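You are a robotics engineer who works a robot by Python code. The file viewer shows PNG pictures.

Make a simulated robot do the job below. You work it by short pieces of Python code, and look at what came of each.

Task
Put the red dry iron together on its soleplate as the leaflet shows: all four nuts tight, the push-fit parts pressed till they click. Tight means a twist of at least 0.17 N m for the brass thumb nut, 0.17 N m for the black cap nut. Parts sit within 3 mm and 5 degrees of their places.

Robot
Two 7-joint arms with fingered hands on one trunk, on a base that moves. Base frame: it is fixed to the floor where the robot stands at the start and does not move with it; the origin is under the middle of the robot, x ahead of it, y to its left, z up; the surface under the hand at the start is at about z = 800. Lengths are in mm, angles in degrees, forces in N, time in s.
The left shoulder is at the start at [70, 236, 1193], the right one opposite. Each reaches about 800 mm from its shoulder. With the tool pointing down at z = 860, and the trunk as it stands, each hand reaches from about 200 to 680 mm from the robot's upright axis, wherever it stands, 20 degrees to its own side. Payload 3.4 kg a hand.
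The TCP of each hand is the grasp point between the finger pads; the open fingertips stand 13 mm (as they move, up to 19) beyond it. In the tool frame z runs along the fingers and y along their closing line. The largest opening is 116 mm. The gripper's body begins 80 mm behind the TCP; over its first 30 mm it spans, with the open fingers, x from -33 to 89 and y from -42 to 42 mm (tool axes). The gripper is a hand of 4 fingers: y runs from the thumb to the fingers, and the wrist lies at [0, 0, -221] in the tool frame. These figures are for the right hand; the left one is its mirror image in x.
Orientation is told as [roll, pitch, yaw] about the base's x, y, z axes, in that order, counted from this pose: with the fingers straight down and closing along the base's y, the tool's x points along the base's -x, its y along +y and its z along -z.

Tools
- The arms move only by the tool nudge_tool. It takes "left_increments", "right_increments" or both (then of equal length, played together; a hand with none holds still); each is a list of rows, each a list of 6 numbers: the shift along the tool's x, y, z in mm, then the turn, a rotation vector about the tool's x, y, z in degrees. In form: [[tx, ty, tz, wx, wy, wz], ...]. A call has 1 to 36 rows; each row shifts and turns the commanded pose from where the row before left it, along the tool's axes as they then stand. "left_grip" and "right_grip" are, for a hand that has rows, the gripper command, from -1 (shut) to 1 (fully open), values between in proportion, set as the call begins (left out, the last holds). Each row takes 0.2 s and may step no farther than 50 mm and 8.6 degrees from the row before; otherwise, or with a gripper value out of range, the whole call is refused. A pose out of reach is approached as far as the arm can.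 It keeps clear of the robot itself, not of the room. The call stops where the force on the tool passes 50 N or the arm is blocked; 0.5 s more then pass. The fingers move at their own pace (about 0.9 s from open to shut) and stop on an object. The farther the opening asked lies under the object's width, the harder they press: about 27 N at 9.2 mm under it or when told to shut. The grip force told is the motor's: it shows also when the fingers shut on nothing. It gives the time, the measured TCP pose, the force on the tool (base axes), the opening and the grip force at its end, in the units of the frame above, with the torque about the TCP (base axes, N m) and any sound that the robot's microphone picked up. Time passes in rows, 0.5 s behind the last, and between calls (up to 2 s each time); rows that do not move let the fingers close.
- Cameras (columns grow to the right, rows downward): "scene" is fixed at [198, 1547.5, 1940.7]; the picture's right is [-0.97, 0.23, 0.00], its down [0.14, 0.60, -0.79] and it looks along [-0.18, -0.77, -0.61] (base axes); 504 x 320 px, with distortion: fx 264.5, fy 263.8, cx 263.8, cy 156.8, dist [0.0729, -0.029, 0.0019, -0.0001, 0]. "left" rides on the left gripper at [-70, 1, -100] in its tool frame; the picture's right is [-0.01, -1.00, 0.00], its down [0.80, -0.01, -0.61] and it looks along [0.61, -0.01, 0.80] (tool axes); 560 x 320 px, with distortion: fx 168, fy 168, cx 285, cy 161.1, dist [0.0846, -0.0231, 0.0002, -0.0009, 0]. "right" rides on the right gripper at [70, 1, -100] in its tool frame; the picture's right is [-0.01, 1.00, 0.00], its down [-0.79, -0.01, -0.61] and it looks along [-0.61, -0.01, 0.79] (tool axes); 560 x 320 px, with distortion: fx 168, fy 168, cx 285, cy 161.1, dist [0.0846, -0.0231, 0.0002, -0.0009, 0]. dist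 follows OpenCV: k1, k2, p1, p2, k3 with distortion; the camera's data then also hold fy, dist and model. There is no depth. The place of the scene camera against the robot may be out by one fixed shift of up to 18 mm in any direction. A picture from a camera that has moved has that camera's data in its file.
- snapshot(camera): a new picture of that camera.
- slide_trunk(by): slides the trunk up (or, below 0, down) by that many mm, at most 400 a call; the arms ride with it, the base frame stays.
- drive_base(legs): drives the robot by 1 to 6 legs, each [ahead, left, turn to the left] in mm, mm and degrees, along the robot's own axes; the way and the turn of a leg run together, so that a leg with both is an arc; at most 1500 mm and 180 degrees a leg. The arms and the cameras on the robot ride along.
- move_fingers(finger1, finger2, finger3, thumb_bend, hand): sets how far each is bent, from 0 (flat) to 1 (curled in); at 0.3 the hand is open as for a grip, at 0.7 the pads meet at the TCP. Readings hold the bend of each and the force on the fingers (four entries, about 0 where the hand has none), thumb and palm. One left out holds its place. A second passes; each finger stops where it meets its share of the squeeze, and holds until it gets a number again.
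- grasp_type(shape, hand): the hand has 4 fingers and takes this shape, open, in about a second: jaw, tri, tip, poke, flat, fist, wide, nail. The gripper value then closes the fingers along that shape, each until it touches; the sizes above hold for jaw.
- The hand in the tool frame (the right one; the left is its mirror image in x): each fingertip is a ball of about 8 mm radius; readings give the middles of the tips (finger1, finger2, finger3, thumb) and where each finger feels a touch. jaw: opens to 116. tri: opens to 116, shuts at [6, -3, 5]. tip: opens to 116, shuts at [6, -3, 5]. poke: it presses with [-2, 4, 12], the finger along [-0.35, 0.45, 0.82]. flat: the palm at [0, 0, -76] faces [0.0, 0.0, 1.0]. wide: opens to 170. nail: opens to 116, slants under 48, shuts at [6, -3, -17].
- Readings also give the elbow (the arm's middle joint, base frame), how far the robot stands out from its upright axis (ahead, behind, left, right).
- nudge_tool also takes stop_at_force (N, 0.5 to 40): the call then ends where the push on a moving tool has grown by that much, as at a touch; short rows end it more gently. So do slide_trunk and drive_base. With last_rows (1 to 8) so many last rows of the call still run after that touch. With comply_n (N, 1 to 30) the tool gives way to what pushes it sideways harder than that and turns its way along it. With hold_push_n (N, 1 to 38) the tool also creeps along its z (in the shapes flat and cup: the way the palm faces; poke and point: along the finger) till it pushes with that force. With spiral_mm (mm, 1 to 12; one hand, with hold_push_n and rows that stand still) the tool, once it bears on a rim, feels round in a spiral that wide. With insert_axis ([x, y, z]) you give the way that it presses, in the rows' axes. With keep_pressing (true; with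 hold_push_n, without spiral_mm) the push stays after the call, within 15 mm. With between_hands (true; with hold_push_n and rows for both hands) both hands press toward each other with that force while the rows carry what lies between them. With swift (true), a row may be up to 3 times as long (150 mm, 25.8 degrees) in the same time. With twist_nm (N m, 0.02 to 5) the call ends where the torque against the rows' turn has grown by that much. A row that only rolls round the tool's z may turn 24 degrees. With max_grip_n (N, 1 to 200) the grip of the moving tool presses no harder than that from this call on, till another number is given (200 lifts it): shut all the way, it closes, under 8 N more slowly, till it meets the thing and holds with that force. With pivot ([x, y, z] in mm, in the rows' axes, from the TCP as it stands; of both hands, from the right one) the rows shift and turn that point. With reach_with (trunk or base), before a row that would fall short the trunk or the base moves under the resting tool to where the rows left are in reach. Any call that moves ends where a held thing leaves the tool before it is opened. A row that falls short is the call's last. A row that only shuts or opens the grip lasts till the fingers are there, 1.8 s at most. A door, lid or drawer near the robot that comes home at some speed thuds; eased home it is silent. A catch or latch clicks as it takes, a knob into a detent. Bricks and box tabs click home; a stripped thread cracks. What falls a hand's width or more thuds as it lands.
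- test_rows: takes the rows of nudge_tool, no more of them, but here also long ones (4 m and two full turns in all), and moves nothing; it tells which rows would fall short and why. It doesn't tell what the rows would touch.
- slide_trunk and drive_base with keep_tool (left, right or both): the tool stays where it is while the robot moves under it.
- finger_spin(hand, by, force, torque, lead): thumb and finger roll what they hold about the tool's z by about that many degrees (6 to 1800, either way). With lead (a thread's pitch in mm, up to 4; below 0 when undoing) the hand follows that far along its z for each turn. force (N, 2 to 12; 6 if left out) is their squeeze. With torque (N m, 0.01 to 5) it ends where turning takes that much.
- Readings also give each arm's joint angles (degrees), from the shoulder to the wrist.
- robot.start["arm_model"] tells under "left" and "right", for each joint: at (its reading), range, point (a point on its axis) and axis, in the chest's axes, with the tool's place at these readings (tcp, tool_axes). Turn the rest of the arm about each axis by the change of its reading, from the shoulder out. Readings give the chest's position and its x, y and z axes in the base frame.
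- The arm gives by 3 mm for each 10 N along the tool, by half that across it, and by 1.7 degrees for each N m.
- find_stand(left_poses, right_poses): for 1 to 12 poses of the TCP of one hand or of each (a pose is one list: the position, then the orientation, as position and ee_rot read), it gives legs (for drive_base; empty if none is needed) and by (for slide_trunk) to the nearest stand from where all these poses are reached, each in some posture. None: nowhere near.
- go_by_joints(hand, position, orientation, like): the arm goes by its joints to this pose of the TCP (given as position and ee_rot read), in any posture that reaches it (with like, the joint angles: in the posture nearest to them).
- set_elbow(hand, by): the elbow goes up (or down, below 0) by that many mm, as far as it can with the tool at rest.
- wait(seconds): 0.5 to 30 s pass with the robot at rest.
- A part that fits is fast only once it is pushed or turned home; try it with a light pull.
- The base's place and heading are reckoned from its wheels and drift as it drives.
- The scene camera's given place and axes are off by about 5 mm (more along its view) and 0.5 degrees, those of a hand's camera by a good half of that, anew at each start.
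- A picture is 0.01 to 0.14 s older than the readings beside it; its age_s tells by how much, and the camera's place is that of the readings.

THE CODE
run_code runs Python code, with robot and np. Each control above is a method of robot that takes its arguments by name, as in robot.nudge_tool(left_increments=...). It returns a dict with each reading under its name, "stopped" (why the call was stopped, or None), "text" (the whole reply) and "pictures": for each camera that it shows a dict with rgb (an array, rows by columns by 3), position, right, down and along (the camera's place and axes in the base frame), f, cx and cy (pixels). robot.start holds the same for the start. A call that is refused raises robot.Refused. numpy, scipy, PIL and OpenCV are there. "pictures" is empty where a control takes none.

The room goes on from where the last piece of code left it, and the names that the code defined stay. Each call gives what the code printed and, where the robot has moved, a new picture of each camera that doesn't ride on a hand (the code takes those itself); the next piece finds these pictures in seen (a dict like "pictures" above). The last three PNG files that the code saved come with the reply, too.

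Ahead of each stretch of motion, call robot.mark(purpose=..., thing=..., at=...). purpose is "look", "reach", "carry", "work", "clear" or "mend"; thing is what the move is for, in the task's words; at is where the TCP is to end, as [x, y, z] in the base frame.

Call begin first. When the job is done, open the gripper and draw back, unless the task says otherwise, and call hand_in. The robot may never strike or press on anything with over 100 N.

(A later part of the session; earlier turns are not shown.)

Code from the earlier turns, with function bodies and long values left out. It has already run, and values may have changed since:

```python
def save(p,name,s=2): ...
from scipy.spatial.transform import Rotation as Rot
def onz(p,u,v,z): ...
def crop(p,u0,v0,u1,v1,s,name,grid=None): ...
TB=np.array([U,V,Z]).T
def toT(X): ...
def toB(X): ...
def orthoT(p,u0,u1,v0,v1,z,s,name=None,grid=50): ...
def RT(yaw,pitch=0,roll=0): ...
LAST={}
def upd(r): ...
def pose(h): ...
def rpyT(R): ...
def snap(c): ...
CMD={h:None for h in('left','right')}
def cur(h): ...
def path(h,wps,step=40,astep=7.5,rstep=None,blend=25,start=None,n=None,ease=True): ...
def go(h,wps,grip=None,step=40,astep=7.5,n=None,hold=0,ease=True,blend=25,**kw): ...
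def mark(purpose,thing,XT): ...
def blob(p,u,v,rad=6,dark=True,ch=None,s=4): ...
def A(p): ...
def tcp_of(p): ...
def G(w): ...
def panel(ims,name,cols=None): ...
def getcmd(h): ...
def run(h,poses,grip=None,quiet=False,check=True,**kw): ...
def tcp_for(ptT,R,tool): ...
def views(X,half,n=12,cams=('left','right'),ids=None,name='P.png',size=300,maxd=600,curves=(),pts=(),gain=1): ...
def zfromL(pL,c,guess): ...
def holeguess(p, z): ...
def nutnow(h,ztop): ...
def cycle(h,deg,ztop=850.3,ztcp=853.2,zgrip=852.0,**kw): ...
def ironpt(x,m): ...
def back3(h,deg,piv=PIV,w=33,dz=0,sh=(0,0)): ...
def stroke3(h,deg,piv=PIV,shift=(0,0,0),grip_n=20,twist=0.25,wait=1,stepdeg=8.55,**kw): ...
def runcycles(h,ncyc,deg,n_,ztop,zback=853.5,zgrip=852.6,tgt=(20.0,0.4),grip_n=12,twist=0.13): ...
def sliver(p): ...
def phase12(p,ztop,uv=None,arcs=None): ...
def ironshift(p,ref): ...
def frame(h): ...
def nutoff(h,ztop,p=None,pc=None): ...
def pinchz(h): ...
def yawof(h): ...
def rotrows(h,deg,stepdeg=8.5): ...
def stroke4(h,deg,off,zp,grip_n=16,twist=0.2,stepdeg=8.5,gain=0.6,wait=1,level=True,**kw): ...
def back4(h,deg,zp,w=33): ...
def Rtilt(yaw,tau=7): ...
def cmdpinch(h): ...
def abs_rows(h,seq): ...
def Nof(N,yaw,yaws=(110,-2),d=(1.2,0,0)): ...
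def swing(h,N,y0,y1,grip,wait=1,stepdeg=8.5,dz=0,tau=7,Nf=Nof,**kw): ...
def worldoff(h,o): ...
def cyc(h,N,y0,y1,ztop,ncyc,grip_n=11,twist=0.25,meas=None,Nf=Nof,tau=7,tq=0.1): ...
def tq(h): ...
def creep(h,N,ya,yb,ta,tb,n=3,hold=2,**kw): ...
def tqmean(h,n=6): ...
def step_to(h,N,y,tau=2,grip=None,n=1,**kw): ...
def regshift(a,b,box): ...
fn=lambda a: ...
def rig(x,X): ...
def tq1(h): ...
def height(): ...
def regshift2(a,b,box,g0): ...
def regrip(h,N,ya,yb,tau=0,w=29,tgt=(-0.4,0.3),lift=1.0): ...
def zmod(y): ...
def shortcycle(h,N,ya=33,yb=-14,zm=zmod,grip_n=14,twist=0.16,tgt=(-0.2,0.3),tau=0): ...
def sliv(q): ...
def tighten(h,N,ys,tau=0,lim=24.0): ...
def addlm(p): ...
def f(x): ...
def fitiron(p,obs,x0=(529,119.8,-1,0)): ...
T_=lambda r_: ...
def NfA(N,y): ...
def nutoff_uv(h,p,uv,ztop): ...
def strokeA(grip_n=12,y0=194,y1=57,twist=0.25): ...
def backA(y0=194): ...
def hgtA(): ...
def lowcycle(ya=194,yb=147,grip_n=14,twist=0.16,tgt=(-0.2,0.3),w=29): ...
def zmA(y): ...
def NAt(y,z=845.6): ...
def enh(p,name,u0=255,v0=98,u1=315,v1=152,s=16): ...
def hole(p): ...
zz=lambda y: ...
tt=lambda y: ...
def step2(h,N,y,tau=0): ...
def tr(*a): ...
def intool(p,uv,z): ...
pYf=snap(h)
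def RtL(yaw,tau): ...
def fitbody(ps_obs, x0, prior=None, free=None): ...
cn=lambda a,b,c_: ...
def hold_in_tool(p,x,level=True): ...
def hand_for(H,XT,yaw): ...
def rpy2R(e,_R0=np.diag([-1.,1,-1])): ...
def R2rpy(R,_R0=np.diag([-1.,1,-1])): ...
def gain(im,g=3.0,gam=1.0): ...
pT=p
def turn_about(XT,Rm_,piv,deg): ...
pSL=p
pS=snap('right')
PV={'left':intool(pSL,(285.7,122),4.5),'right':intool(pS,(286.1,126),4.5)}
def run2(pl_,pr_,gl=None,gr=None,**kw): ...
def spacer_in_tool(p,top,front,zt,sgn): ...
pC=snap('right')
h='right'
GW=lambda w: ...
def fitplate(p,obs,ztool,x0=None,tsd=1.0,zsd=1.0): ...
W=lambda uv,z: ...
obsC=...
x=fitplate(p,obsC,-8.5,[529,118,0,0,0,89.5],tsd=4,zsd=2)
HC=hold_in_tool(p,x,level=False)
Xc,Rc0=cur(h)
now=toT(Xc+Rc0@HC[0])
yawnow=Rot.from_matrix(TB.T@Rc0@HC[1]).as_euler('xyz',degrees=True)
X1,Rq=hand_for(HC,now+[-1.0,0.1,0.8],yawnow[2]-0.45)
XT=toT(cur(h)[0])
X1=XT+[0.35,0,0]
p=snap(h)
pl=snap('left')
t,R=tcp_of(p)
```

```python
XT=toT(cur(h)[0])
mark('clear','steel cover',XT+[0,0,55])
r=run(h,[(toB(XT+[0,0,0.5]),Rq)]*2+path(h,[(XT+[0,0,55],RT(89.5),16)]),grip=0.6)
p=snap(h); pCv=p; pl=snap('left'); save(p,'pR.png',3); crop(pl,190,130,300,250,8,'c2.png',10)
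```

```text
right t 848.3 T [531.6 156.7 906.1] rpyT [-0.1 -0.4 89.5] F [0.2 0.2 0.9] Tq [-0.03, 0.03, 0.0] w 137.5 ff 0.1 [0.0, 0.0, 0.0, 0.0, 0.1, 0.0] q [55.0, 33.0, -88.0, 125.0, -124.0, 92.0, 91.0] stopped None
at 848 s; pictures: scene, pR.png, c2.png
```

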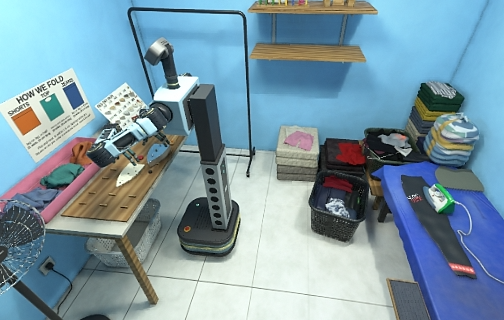

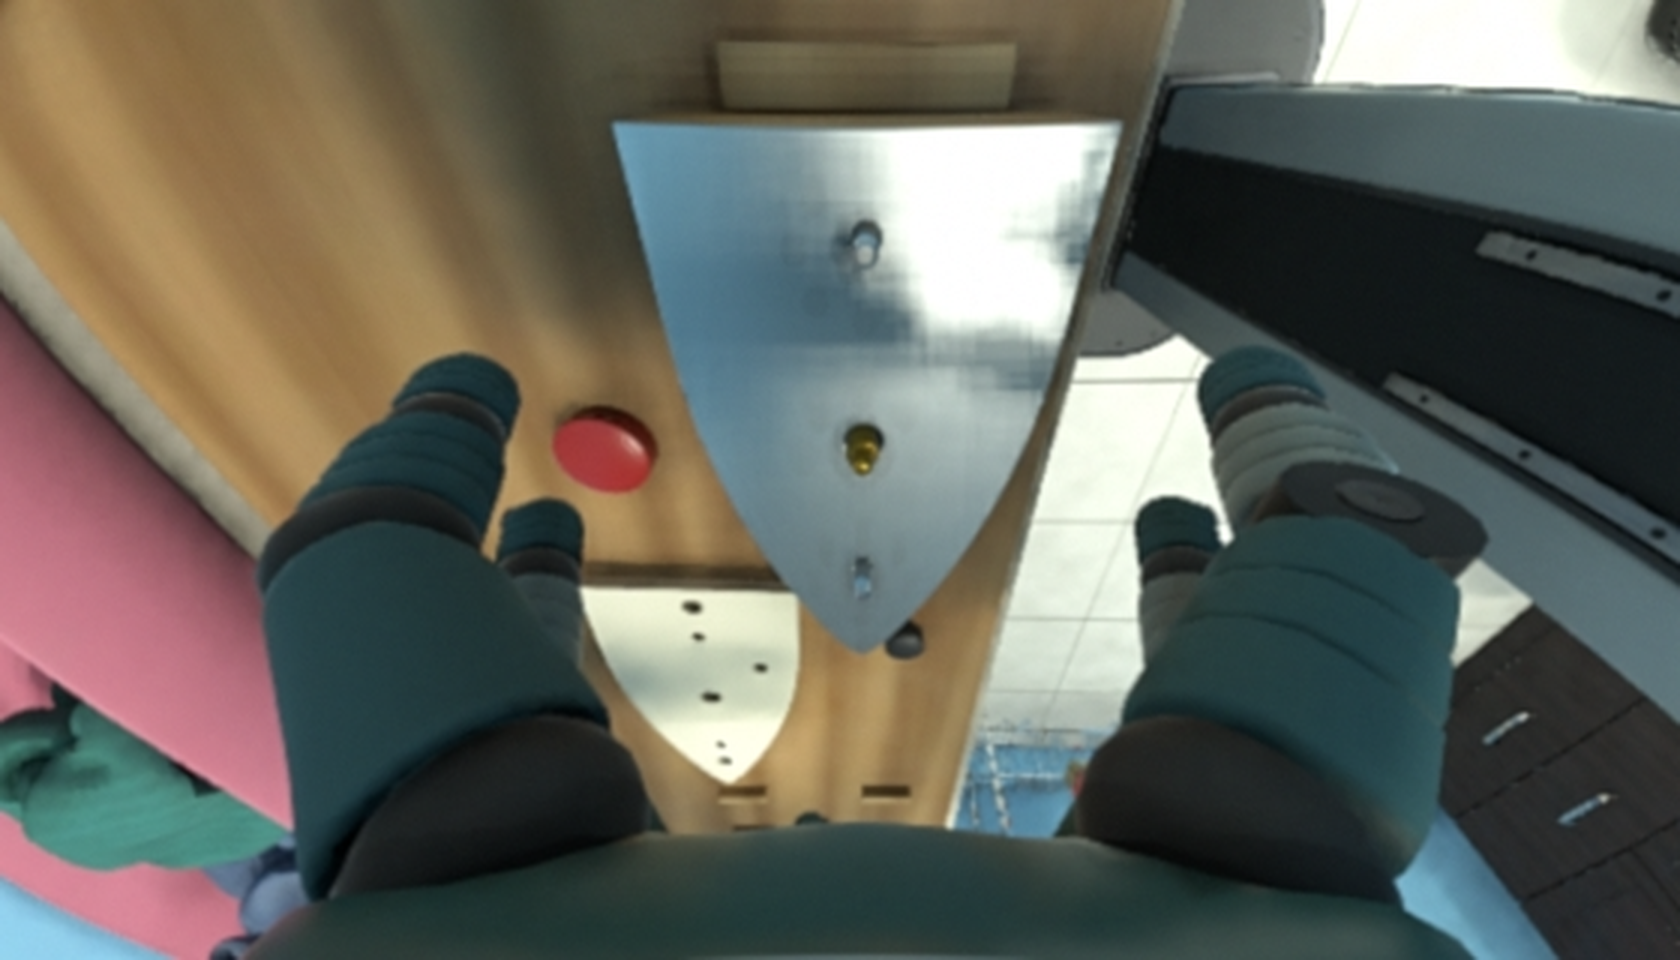

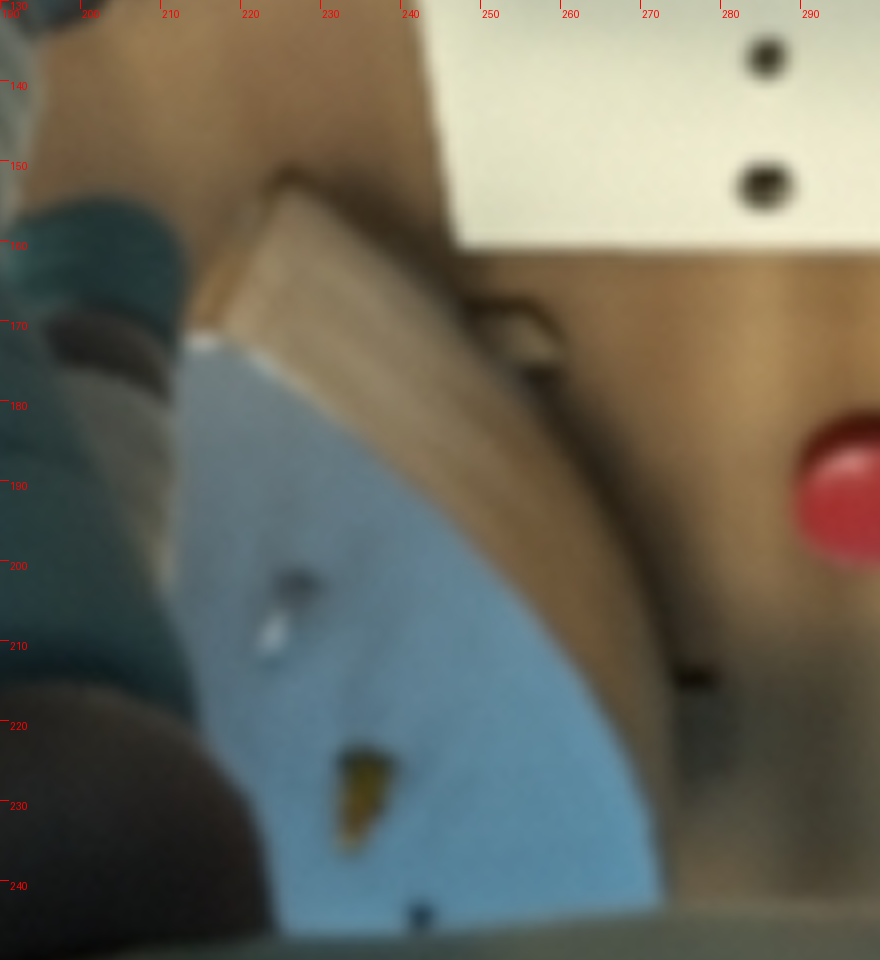

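```python
obsC=[([-21.7,-55.8,0],(204,40.7)),([-21.7,55.8,0],(374,40.3)),([178,0,0],(287.5,217.5)),([0,0,0],(288.3,78.5)),([59.2,0,0],(287.5,146))]
x=fitplate(pCv,obsC,toT(tcp_of(pCv)[0])[2]-862,[529,118,0,0,0,89.5],tsd=4,zsd=4)
mark('reach','black cap nut',[689,-27,880])
r=upd(robot.grasp_type(shape='tip',hand='right'))
Rn_=RT(90); Xn=tcp_for([688,-46,878],Rn_,PV['right'])
r=go('right',[(np.array([600,80,912.]),Rn_),(Xn,Rn_)],grip=G(36),max_grip_n=12)
pN=snap('right'); save(pN,'pR.png',3)
pW=snap('left'); orthoT(A(pW),550,700,270,510,830.3,5,'c1.png',10)
views(np.array([622,290,825]),30,6,ids=[pS['id'],pCv['id'],pC['id'],pYf['id'],pT['id'],pSL['id']],name='c2.png',size=400)
```

```text
fit [527.8 118.5 863.1   0.2  -0.2  89.3] res [-0.   0.1  0.  -0.2 -0.3  0.1 -0.   0.2  0.2 -0.3  0.1  0.  -0. ]
right t 851.1 T [688.  -27.5 887. ] rpyT [ 0.2 -0.3 89.9] F [ 0.2 -0.5  0. ] Tq [-0.0, -0.02, -0.01] w 36.9 ff 0.0 [0.1, 0.1, 0.0, 0.1, 0.1, 0.0] q [59.0, 54.0, -79.0, 102.0, -111.0, 79.0, 48.0] stopped None
at 851 s; pictures: scene, pR.png, c1.png, c2.png
```

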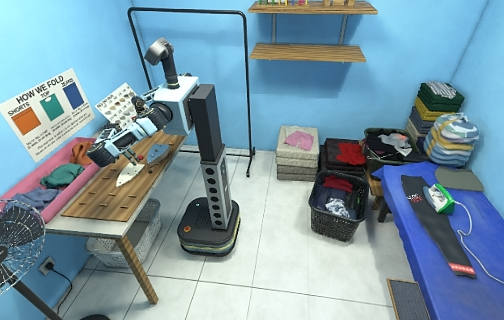

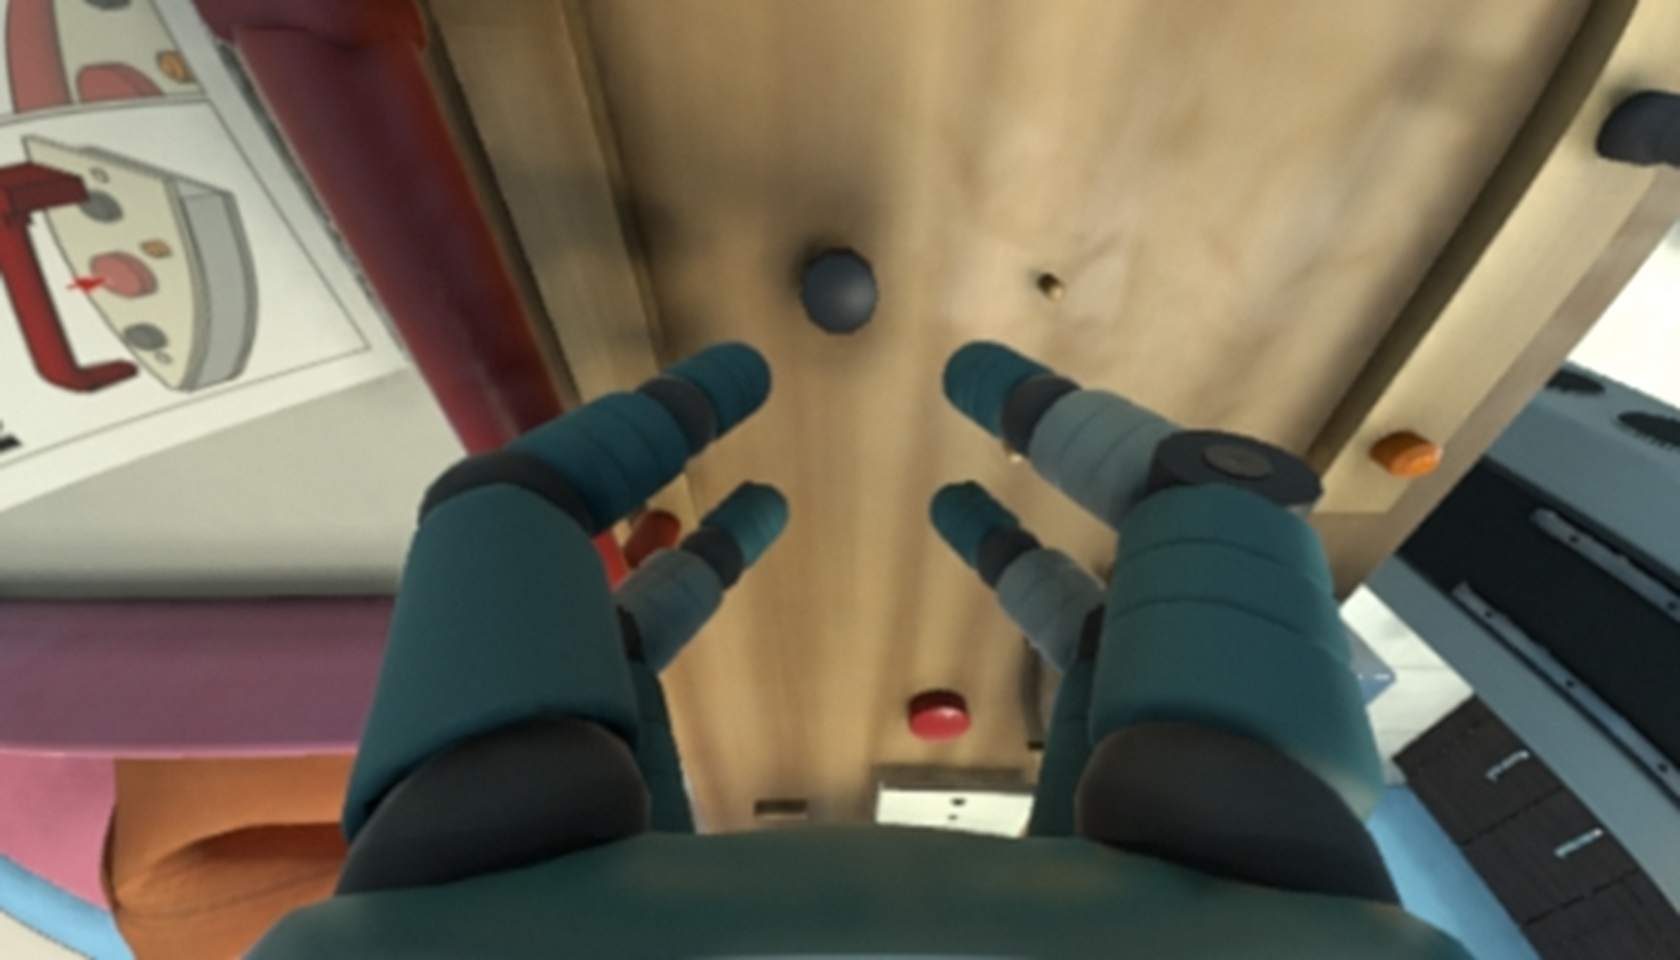

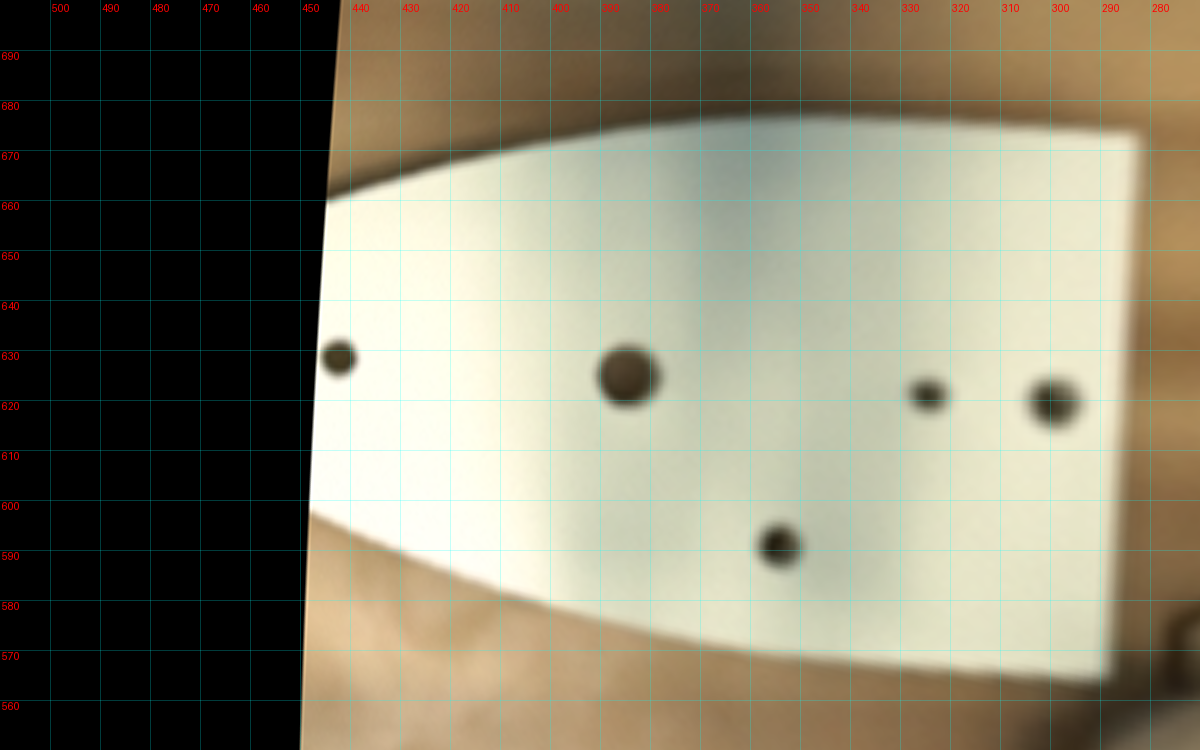

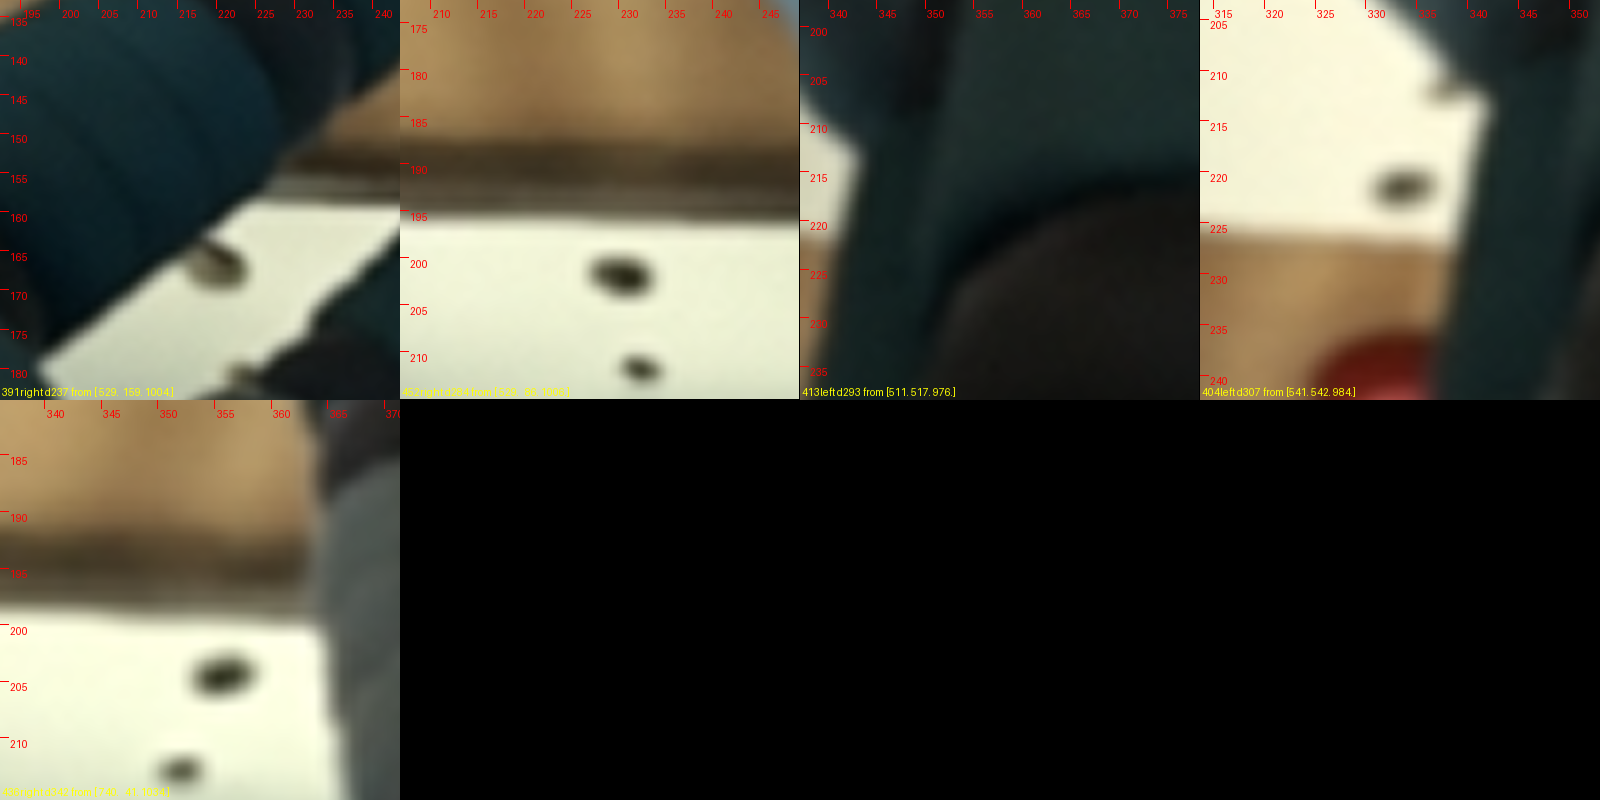

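```python
h='left'; q=A(pW); t,R=tcp_of(pW); W=lambda uv,z: toT(onz(q,*uv,z))
hs={k:W(blob(pW,*uv,7),830.3) for k,uv in (('R',(286,137.3)),('C',(286.7,86.5)),('F',(287.3,8.5)),('L',(259,116)),('H',(285.7,153.5)))}; print(hs,toT(t))
ax=(hs['F']-hs['R'])/np.linalg.norm(hs['F']-hs['R']); yw=np.degrees(np.arctan2(ax[1],ax[0])); nx=np.array([-ax[1],ax[0],0])
print({k:np.round([(v-hs['R'])@ax,(v-hs['R'])@nx],1).tolist() for k,v in hs.items()},yw)
tgt=hs['R']+31*ax; d=tgt-toT(t); XT=toT(cur(h)[0]); Rw=RT(yw); X1=np.r_[XT[:2]+d[:2],829.3]
mark('reach','white top plate',X1)
r=upd(robot.grasp_type(shape='wide',hand=h))
r=go(h,[(X1+[0,0,28],Rw)],grip=0.6,max_grip_n=15,hold=1); print(LAST[h+'_fingertips'])
p=snap(h); save(p,'pL.png',3)
```

```text
{'R': array([621. , 324.6, 830.3]), 'C': array([624.6, 384.6, 830.3]), 'F': array([628.5, 442.3, 830.3]), 'L': array([590.8, 354.1, 830.3]), 'H': array([619.4, 299.4, 830.3])} [623.4 364.4 917.7]
{'R': [0.0, 0.0], 'C': [60.2, 0.2], 'F': [118.0, 0.0], 'L': [27.6, 32.0], 'H': [-25.2, -0.0]} 86.35700640023404
left t 853.4 T [622.4 356.  858.8] rpyT [ 0.2  0.1 86.4] F [-0.1 -0.1  0. ] Tq [-0.01, -0.03, -0.02] w 133.3 ff 0.0 [0.1, 0.0, 0.0, 0.0, 0.0, 0.0] q [59.0, 45.0, -90.0, 111.0, -119.0, 78.0, 66.0] stopped None
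[[-19.2, 71.4, 0.8], [19.1, 72.6, 1.3], [19.4, -70.6, 0.8], [-17.8, -75.1, -0.7]]
at 853 s; pictures: scene, pL.png
```

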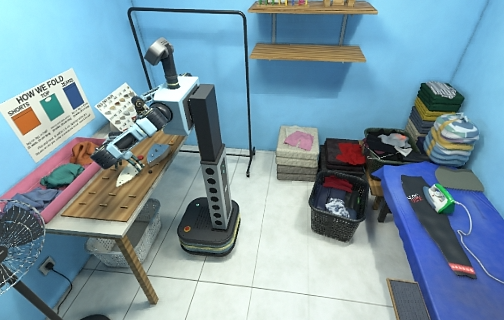

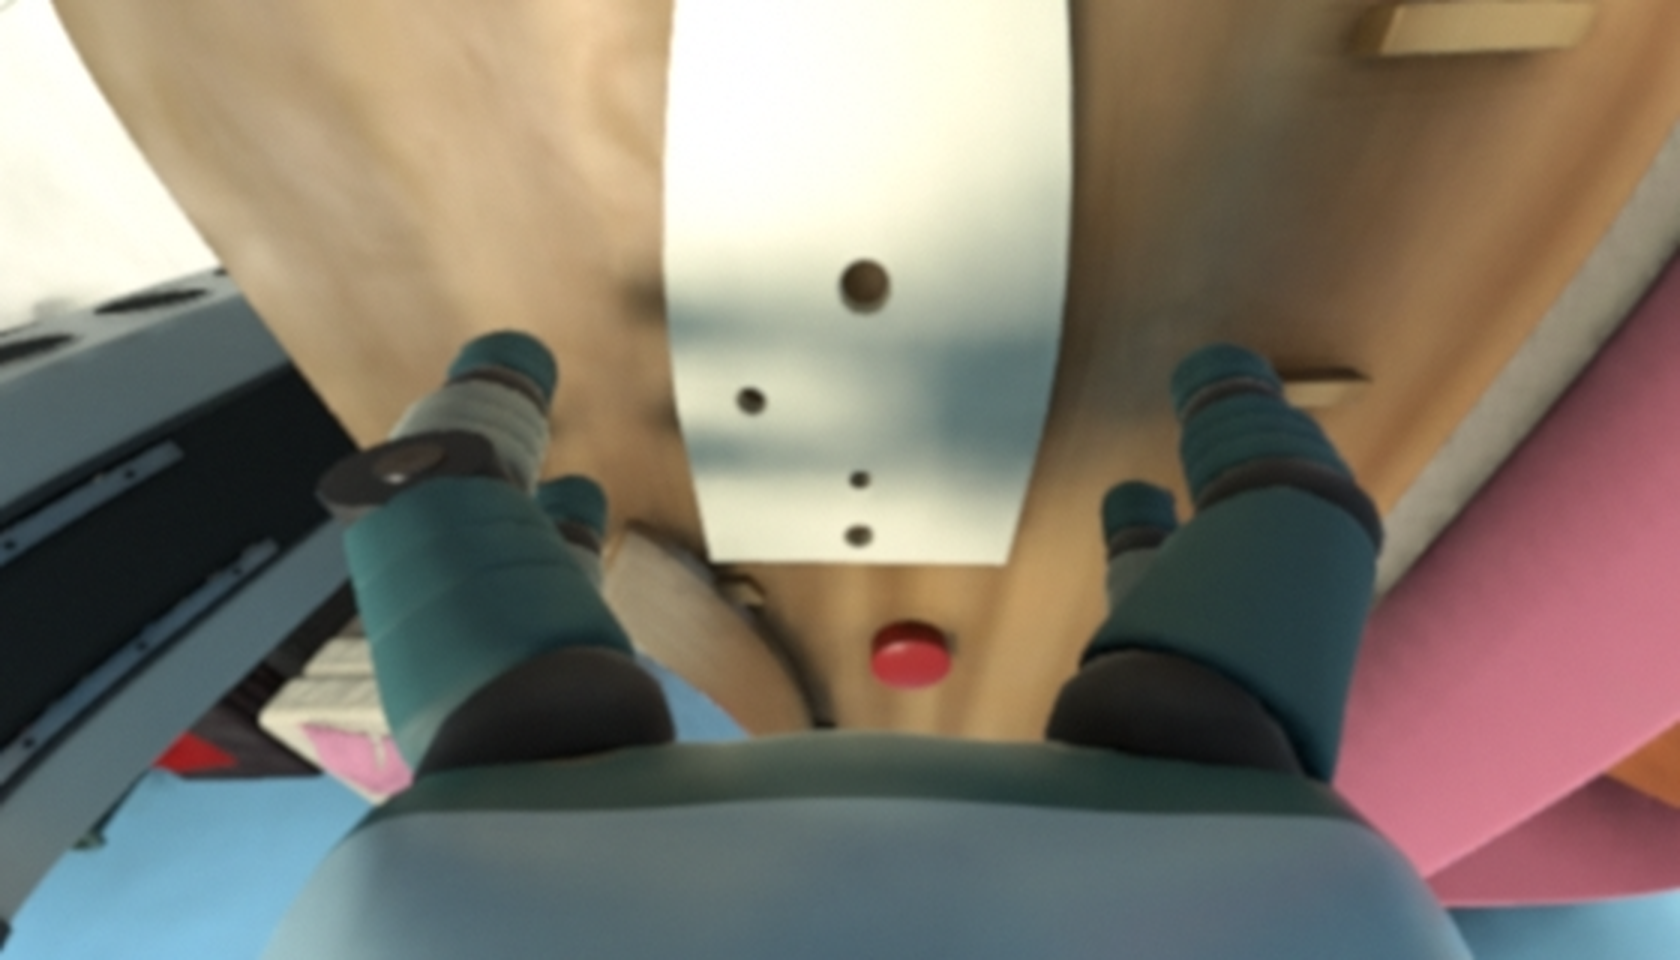

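```python
XT=toT(cur(h)[0]); zt=np.mean([tcp_of(p)[0][2],pose(h)[0][2],XT[2]]); print(zt)
r=go(h,[(XT+[0.4,0,829.0-zt],Rw)],n=5,stop_at_force=5); assert not r['stopped']
r=run(h,[cur(h)]*3,grip=0.0,max_grip_n=15); print(LAST[h+'_fingertips'],LAST[h+'_touch'])
p0=snap(h)
XT=toT(cur(h)[0]); mark('carry','white top plate',XT+[0,0,25])
r=go(h,[(XT+[0,0,25],Rw,7)],hold=2); print(toT(LAST[h+'_mean force']),LAST[h+'_touch'])
p=snap(h); panel([crop(x_,160,60,420,240,3.5,None,20) for x_ in (p0,p)],'c1.png',2)
```

```text
858.234549713054
left t 855.1 T [621.9 355.2 829.2] rpyT [ 0.3  0.1 86.6] F [-0.5  0.9 -0.3] Tq [0.0, -0.01, 0.03] w 133.4 ff 0.0 [0.0, 0.0, 0.0, 0.0, 0.0, 0.1] q [56.0, 43.0, -92.0, 107.0, -121.0, 74.0, 65.0] stopped None
left t 856.6 T [621.8 355.2 829.4] rpyT [ 0.2  0.2 86.6] F [0.3 1.  2.4] Tq [-0.03, 0.01, -0.02] w 102.3 ff 14.2 [12.9, 14.4, 14.1, 0.0, 13.5, 0.0] q [56.0, 43.0, -92.0, 107.0, -121.0, 74.0, 65.0] stopped None
[[-19.7, 56.1, 5.6], [18.4, 59.6, 5.0], [19.1, -58.4, 5.2], [-19.5, -56.1, 4.4]] [[-17.7, 51.9, 0.8], [18.4, 54.3, 0.1], [18.9, -54.1, 0.0], [-17.9, -50.7, 1.9]]
left t 858.2 T [622.7 356.4 853. ] rpyT [ 0.2  0.1 86.6] F [ 0.3  1.  -1.6] Tq [-0.02, 0.02, -0.03] w 102.4 ff 14.6 [13.0, 14.5, 14.0, 0.0, 13.5, 0.1] q [58.0, 45.0, -90.0, 110.0, -119.0, 77.0, 65.0] stopped None
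[-0.4  0.3 -0.7] [[-18.3, 52.6, 1.7], [19.2, 53.6, 0.0], [18.6, -53.6, -0.7], [-18.1, -51.1, 2.8]]
at 858 s; pictures: scene, c1.png
```

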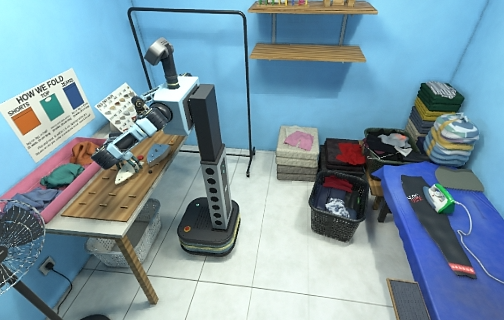

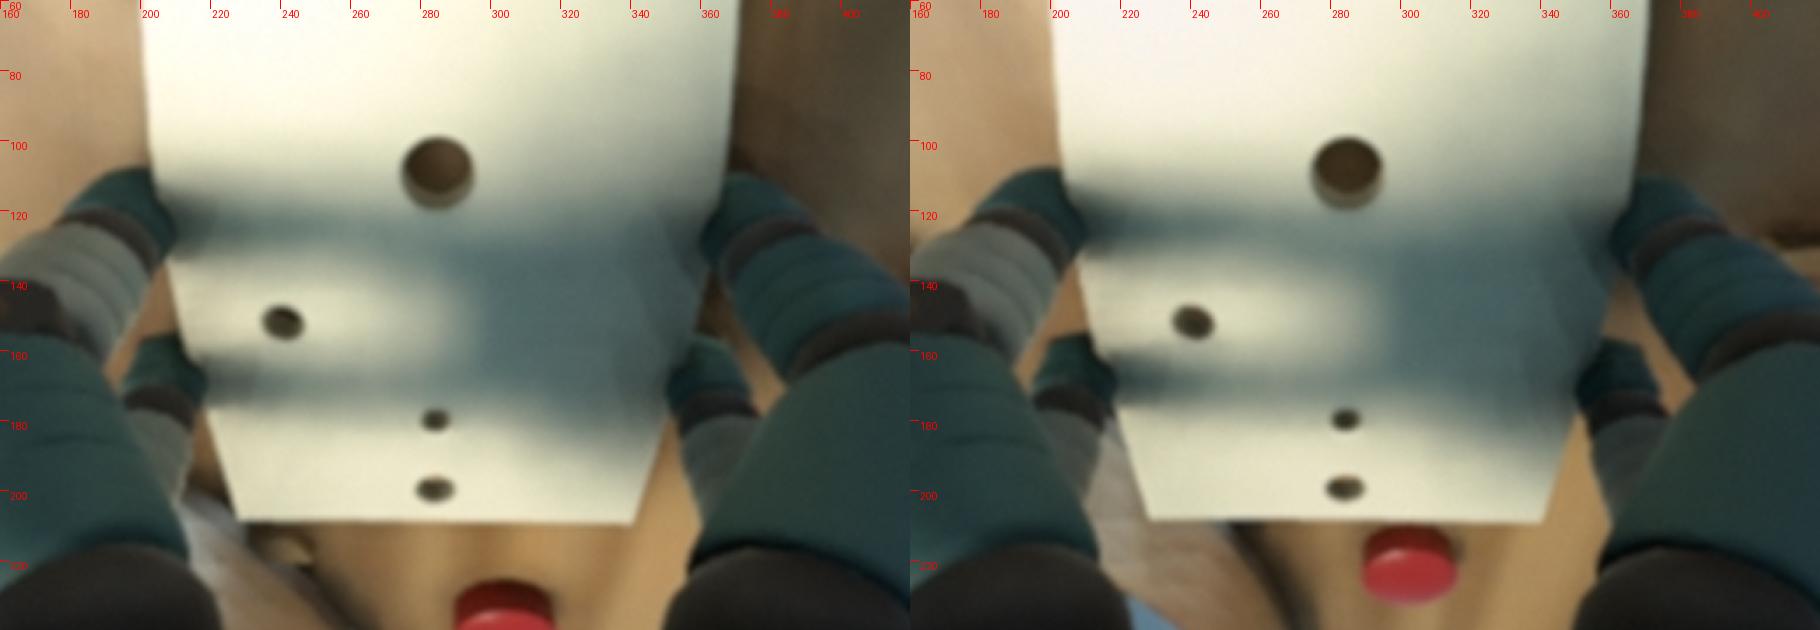

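```python
def obsW(p):
    return [([59.3,0,0],tuple(blob(p,285,109.3,14))),([0,0,0],tuple(blob(p,284.5,179.8,6))),([-25,0,0],tuple(blob(p,284.2,199.4,7))),([27.5,32,0],tuple(blob(p,240.8,152,9)))]
ob=obsW(p); print(ob); ob[0]=([59.3,0,0],(285,109.3))
ob+=[(lambda s_:[-s_[0],s_[1],0],(228,208.3)),(lambda s_:[-s_[0],-s_[1],0],(341,209.5))]
t,R=tcp_of(p); x=fitplate(p,ob,-1,[621,325,0,0,0,86.4,39,55],tsd=1.0,zsd=1)
HW=hold_in_tool(p,x,level=False); print(HW[0])
Xa,Ra=hand_for(HW,[532,255,905],89.5); print(Xa,rpyT(Ra))
mark('carry','white top plate',[532,152,871])
r=go(h,[(np.array([610,345,895.]),RT(87)),(Xa,Ra)])
p=snap(h); save(p,'pL.png',3); crop(p,250,195,320,250,16,'c1.png',5)
```

```text
[([59.3, 0, 0], (284.83078881732996, 109.81400451528837)), ([0, 0, 0], (284.4260041206177, 179.60495539215736)), ([-25, 0, 0], (284.1299957783142, 199.46123735821797)), ([27.5, 32, 0], (240.86013833426188, 152.28831923659368))]
fit [619.8 325.9 855.5  -0.1   0.   87.   38.3  54. ] res [-0.1  0.2  0.1  0.1  0.3 -0.  -0.1 -0.3 -0.1  0.1 -0.1 -0.   0.  -0.1  0.  -0.1 -0.2]
[30.7  1.1 -1. ]
[533.5 285.7 903.9] [ 0.3  0.1 89.2]
left t 859.7 T [536.2 285.3 904.5] rpyT [ 0.4  0.1 89.1] F [ 0.2 -0.3 -0.5] Tq [-0.04, -0.0, -0.03] w 102.3 ff 14.8 [12.6, 14.9, 13.4, 0.0, 14.3, 0.1] q [59.0, 37.0, -91.0, 126.0, -121.0, 89.0, 89.0] stopped None
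at 860 s; pictures: scene, pL.png, c1.png
```

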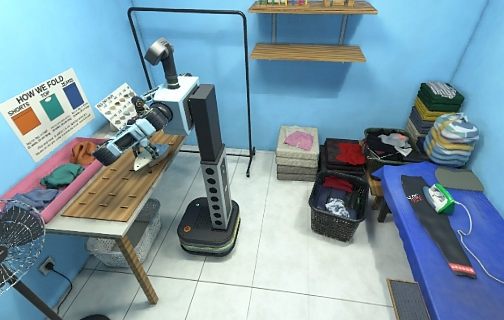

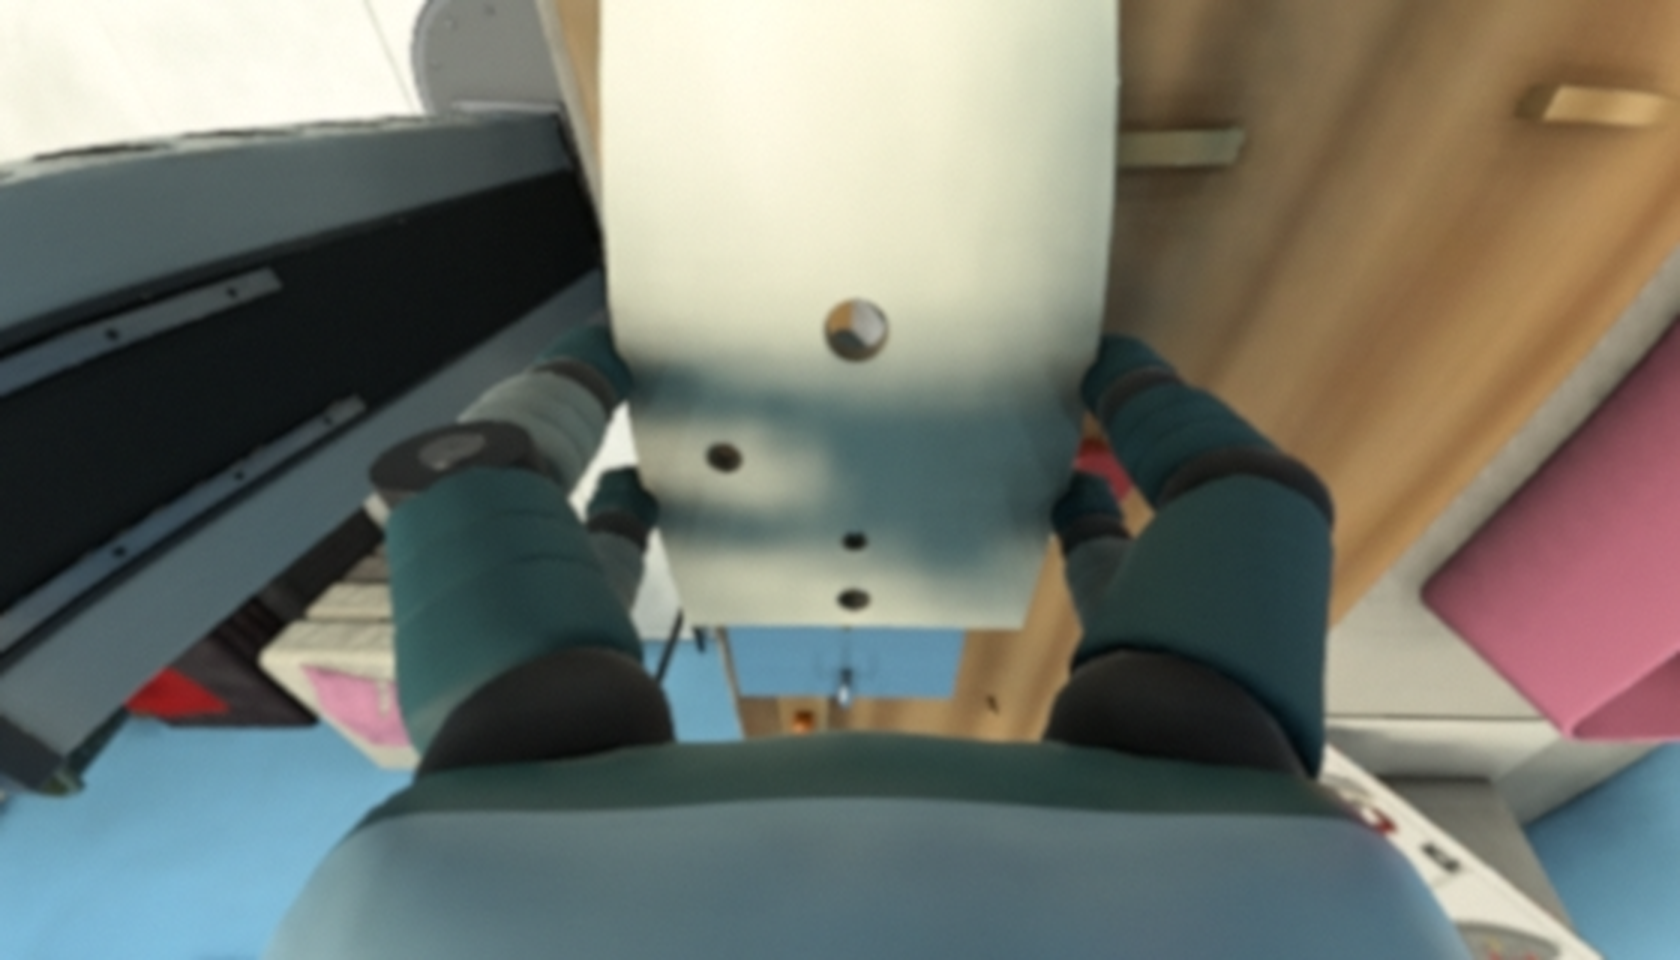

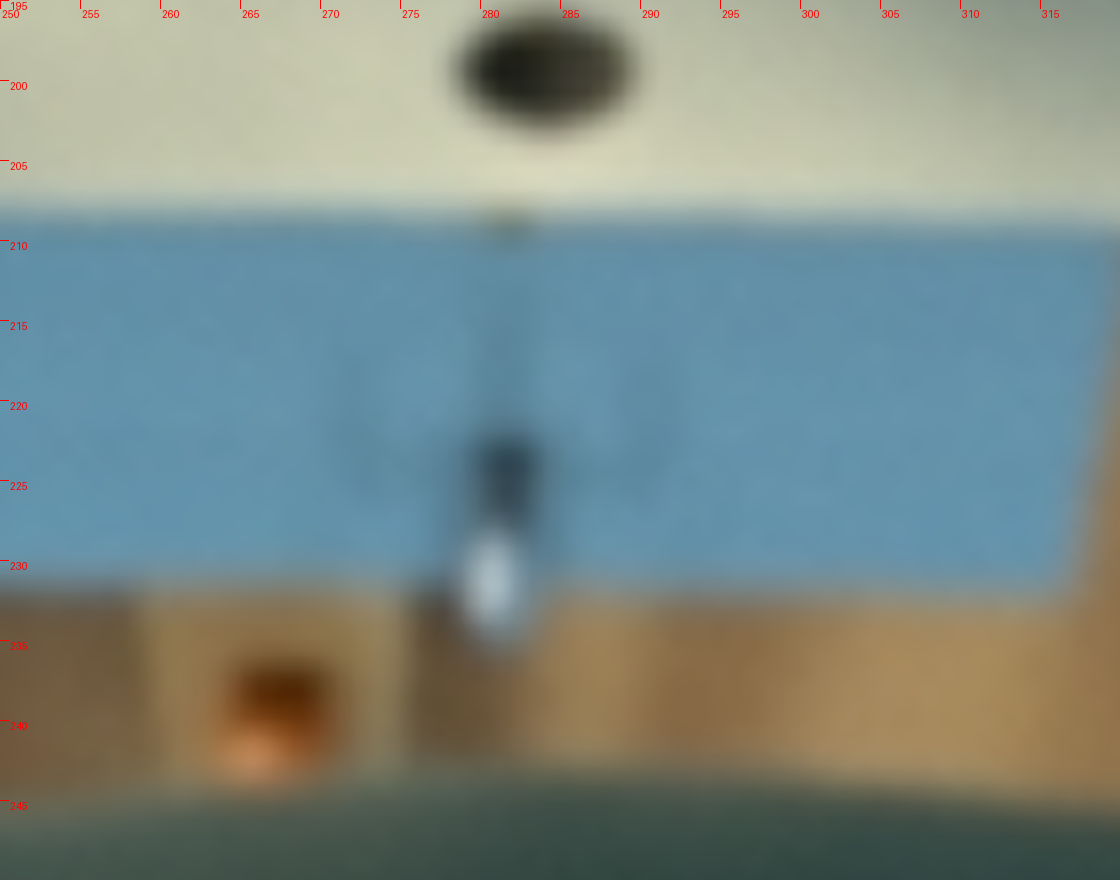

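```python
q=A(p); t,R=tcp_of(p); W=lambda uv,z: toT(onz(q,*uv,z))
crop(p,270,95,300,125,24,'c1.png',5)
print('R hole',W((281.6,223.6),863),'R tip',W((281.3,235),878.8),'shaft',W((281.8,209),876.5),'corner',W((316.4,232.4),863),W((246.3,231.4),863),'nose',W((283,109.5),863))
print('plate R',toT(t+R@HW[0]),'cmd',toT(cur(h)[0]+cur(h)[1]@HW[0]),Rot.from_matrix(TB.T@R@HW[1]).as_euler('xyz',degrees=True))
```

```text
R hole [530.3 123.7 863. ] R tip [530.2 120.8 878.8] shaft [531.6 176.6 876.5] corner [584.6 100.9 863. ] [474.9 102.9 863. ] nose [534.1 298.5 863. ]
plate R [535.7 255.4 906.1] cmd [532. 255. 905.] [-0.  -0.1 89.5]
at 860 s; pictures: c1.png
```

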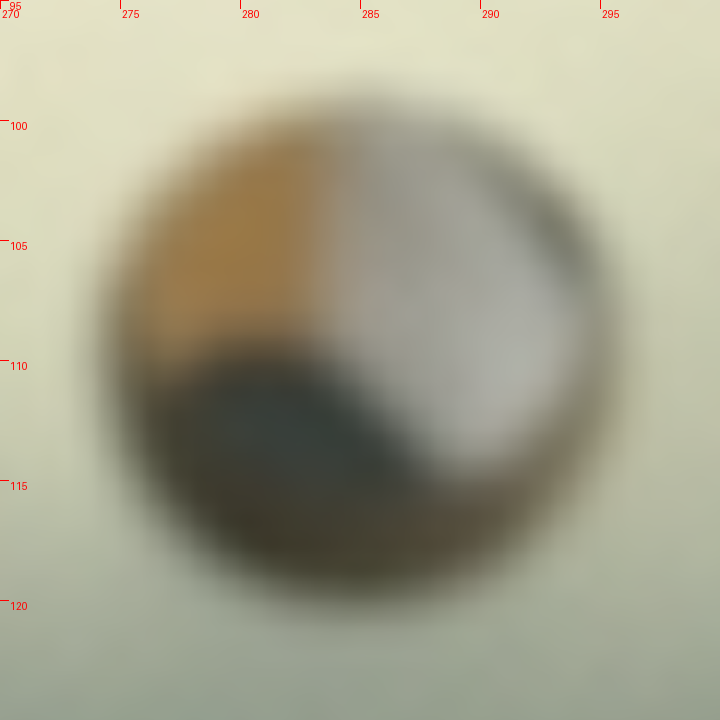

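```python
CMD[h]=None; Xc,Rc0=tcp_of(p); pc_,Rcm=getcmd(h)
Xa,Ra=hand_for(HW,[530.6,121.3,903],89.2); Xb,_=hand_for(HW,[530.6,121.3,891.5],89.2)
r=go(h,[(Xa+[0,8,0],Ra),(Xb,Ra,8)],blend=6)
p=snap(h); pr=snap('right'); save(p,'pL.png',3); panel([gain(crop(p,270,95,300,125,20,None,5),1.4),gain(crop(p,269,165,299,195,20,None,5),1.4)],'c1.png',2); crop(pr,420,190,500,260,10,'c2.png',5)
```

```text
left t 862.1 T [532.2 149.4 888.1] rpyT [ 0.2  0.2 88.6] F [-0.7 -0.1 -1.1] Tq [-0.06, 0.02, 0.01] w 102.3 ff 14.6 [12.4, 14.8, 13.2, 0.0, 14.3, 0.0] q [57.0, 8.0, -92.0, 104.0, -123.0, 91.0, 95.0] stopped None
at 862 s; pictures: scene, pL.png, c1.png, c2.png
```

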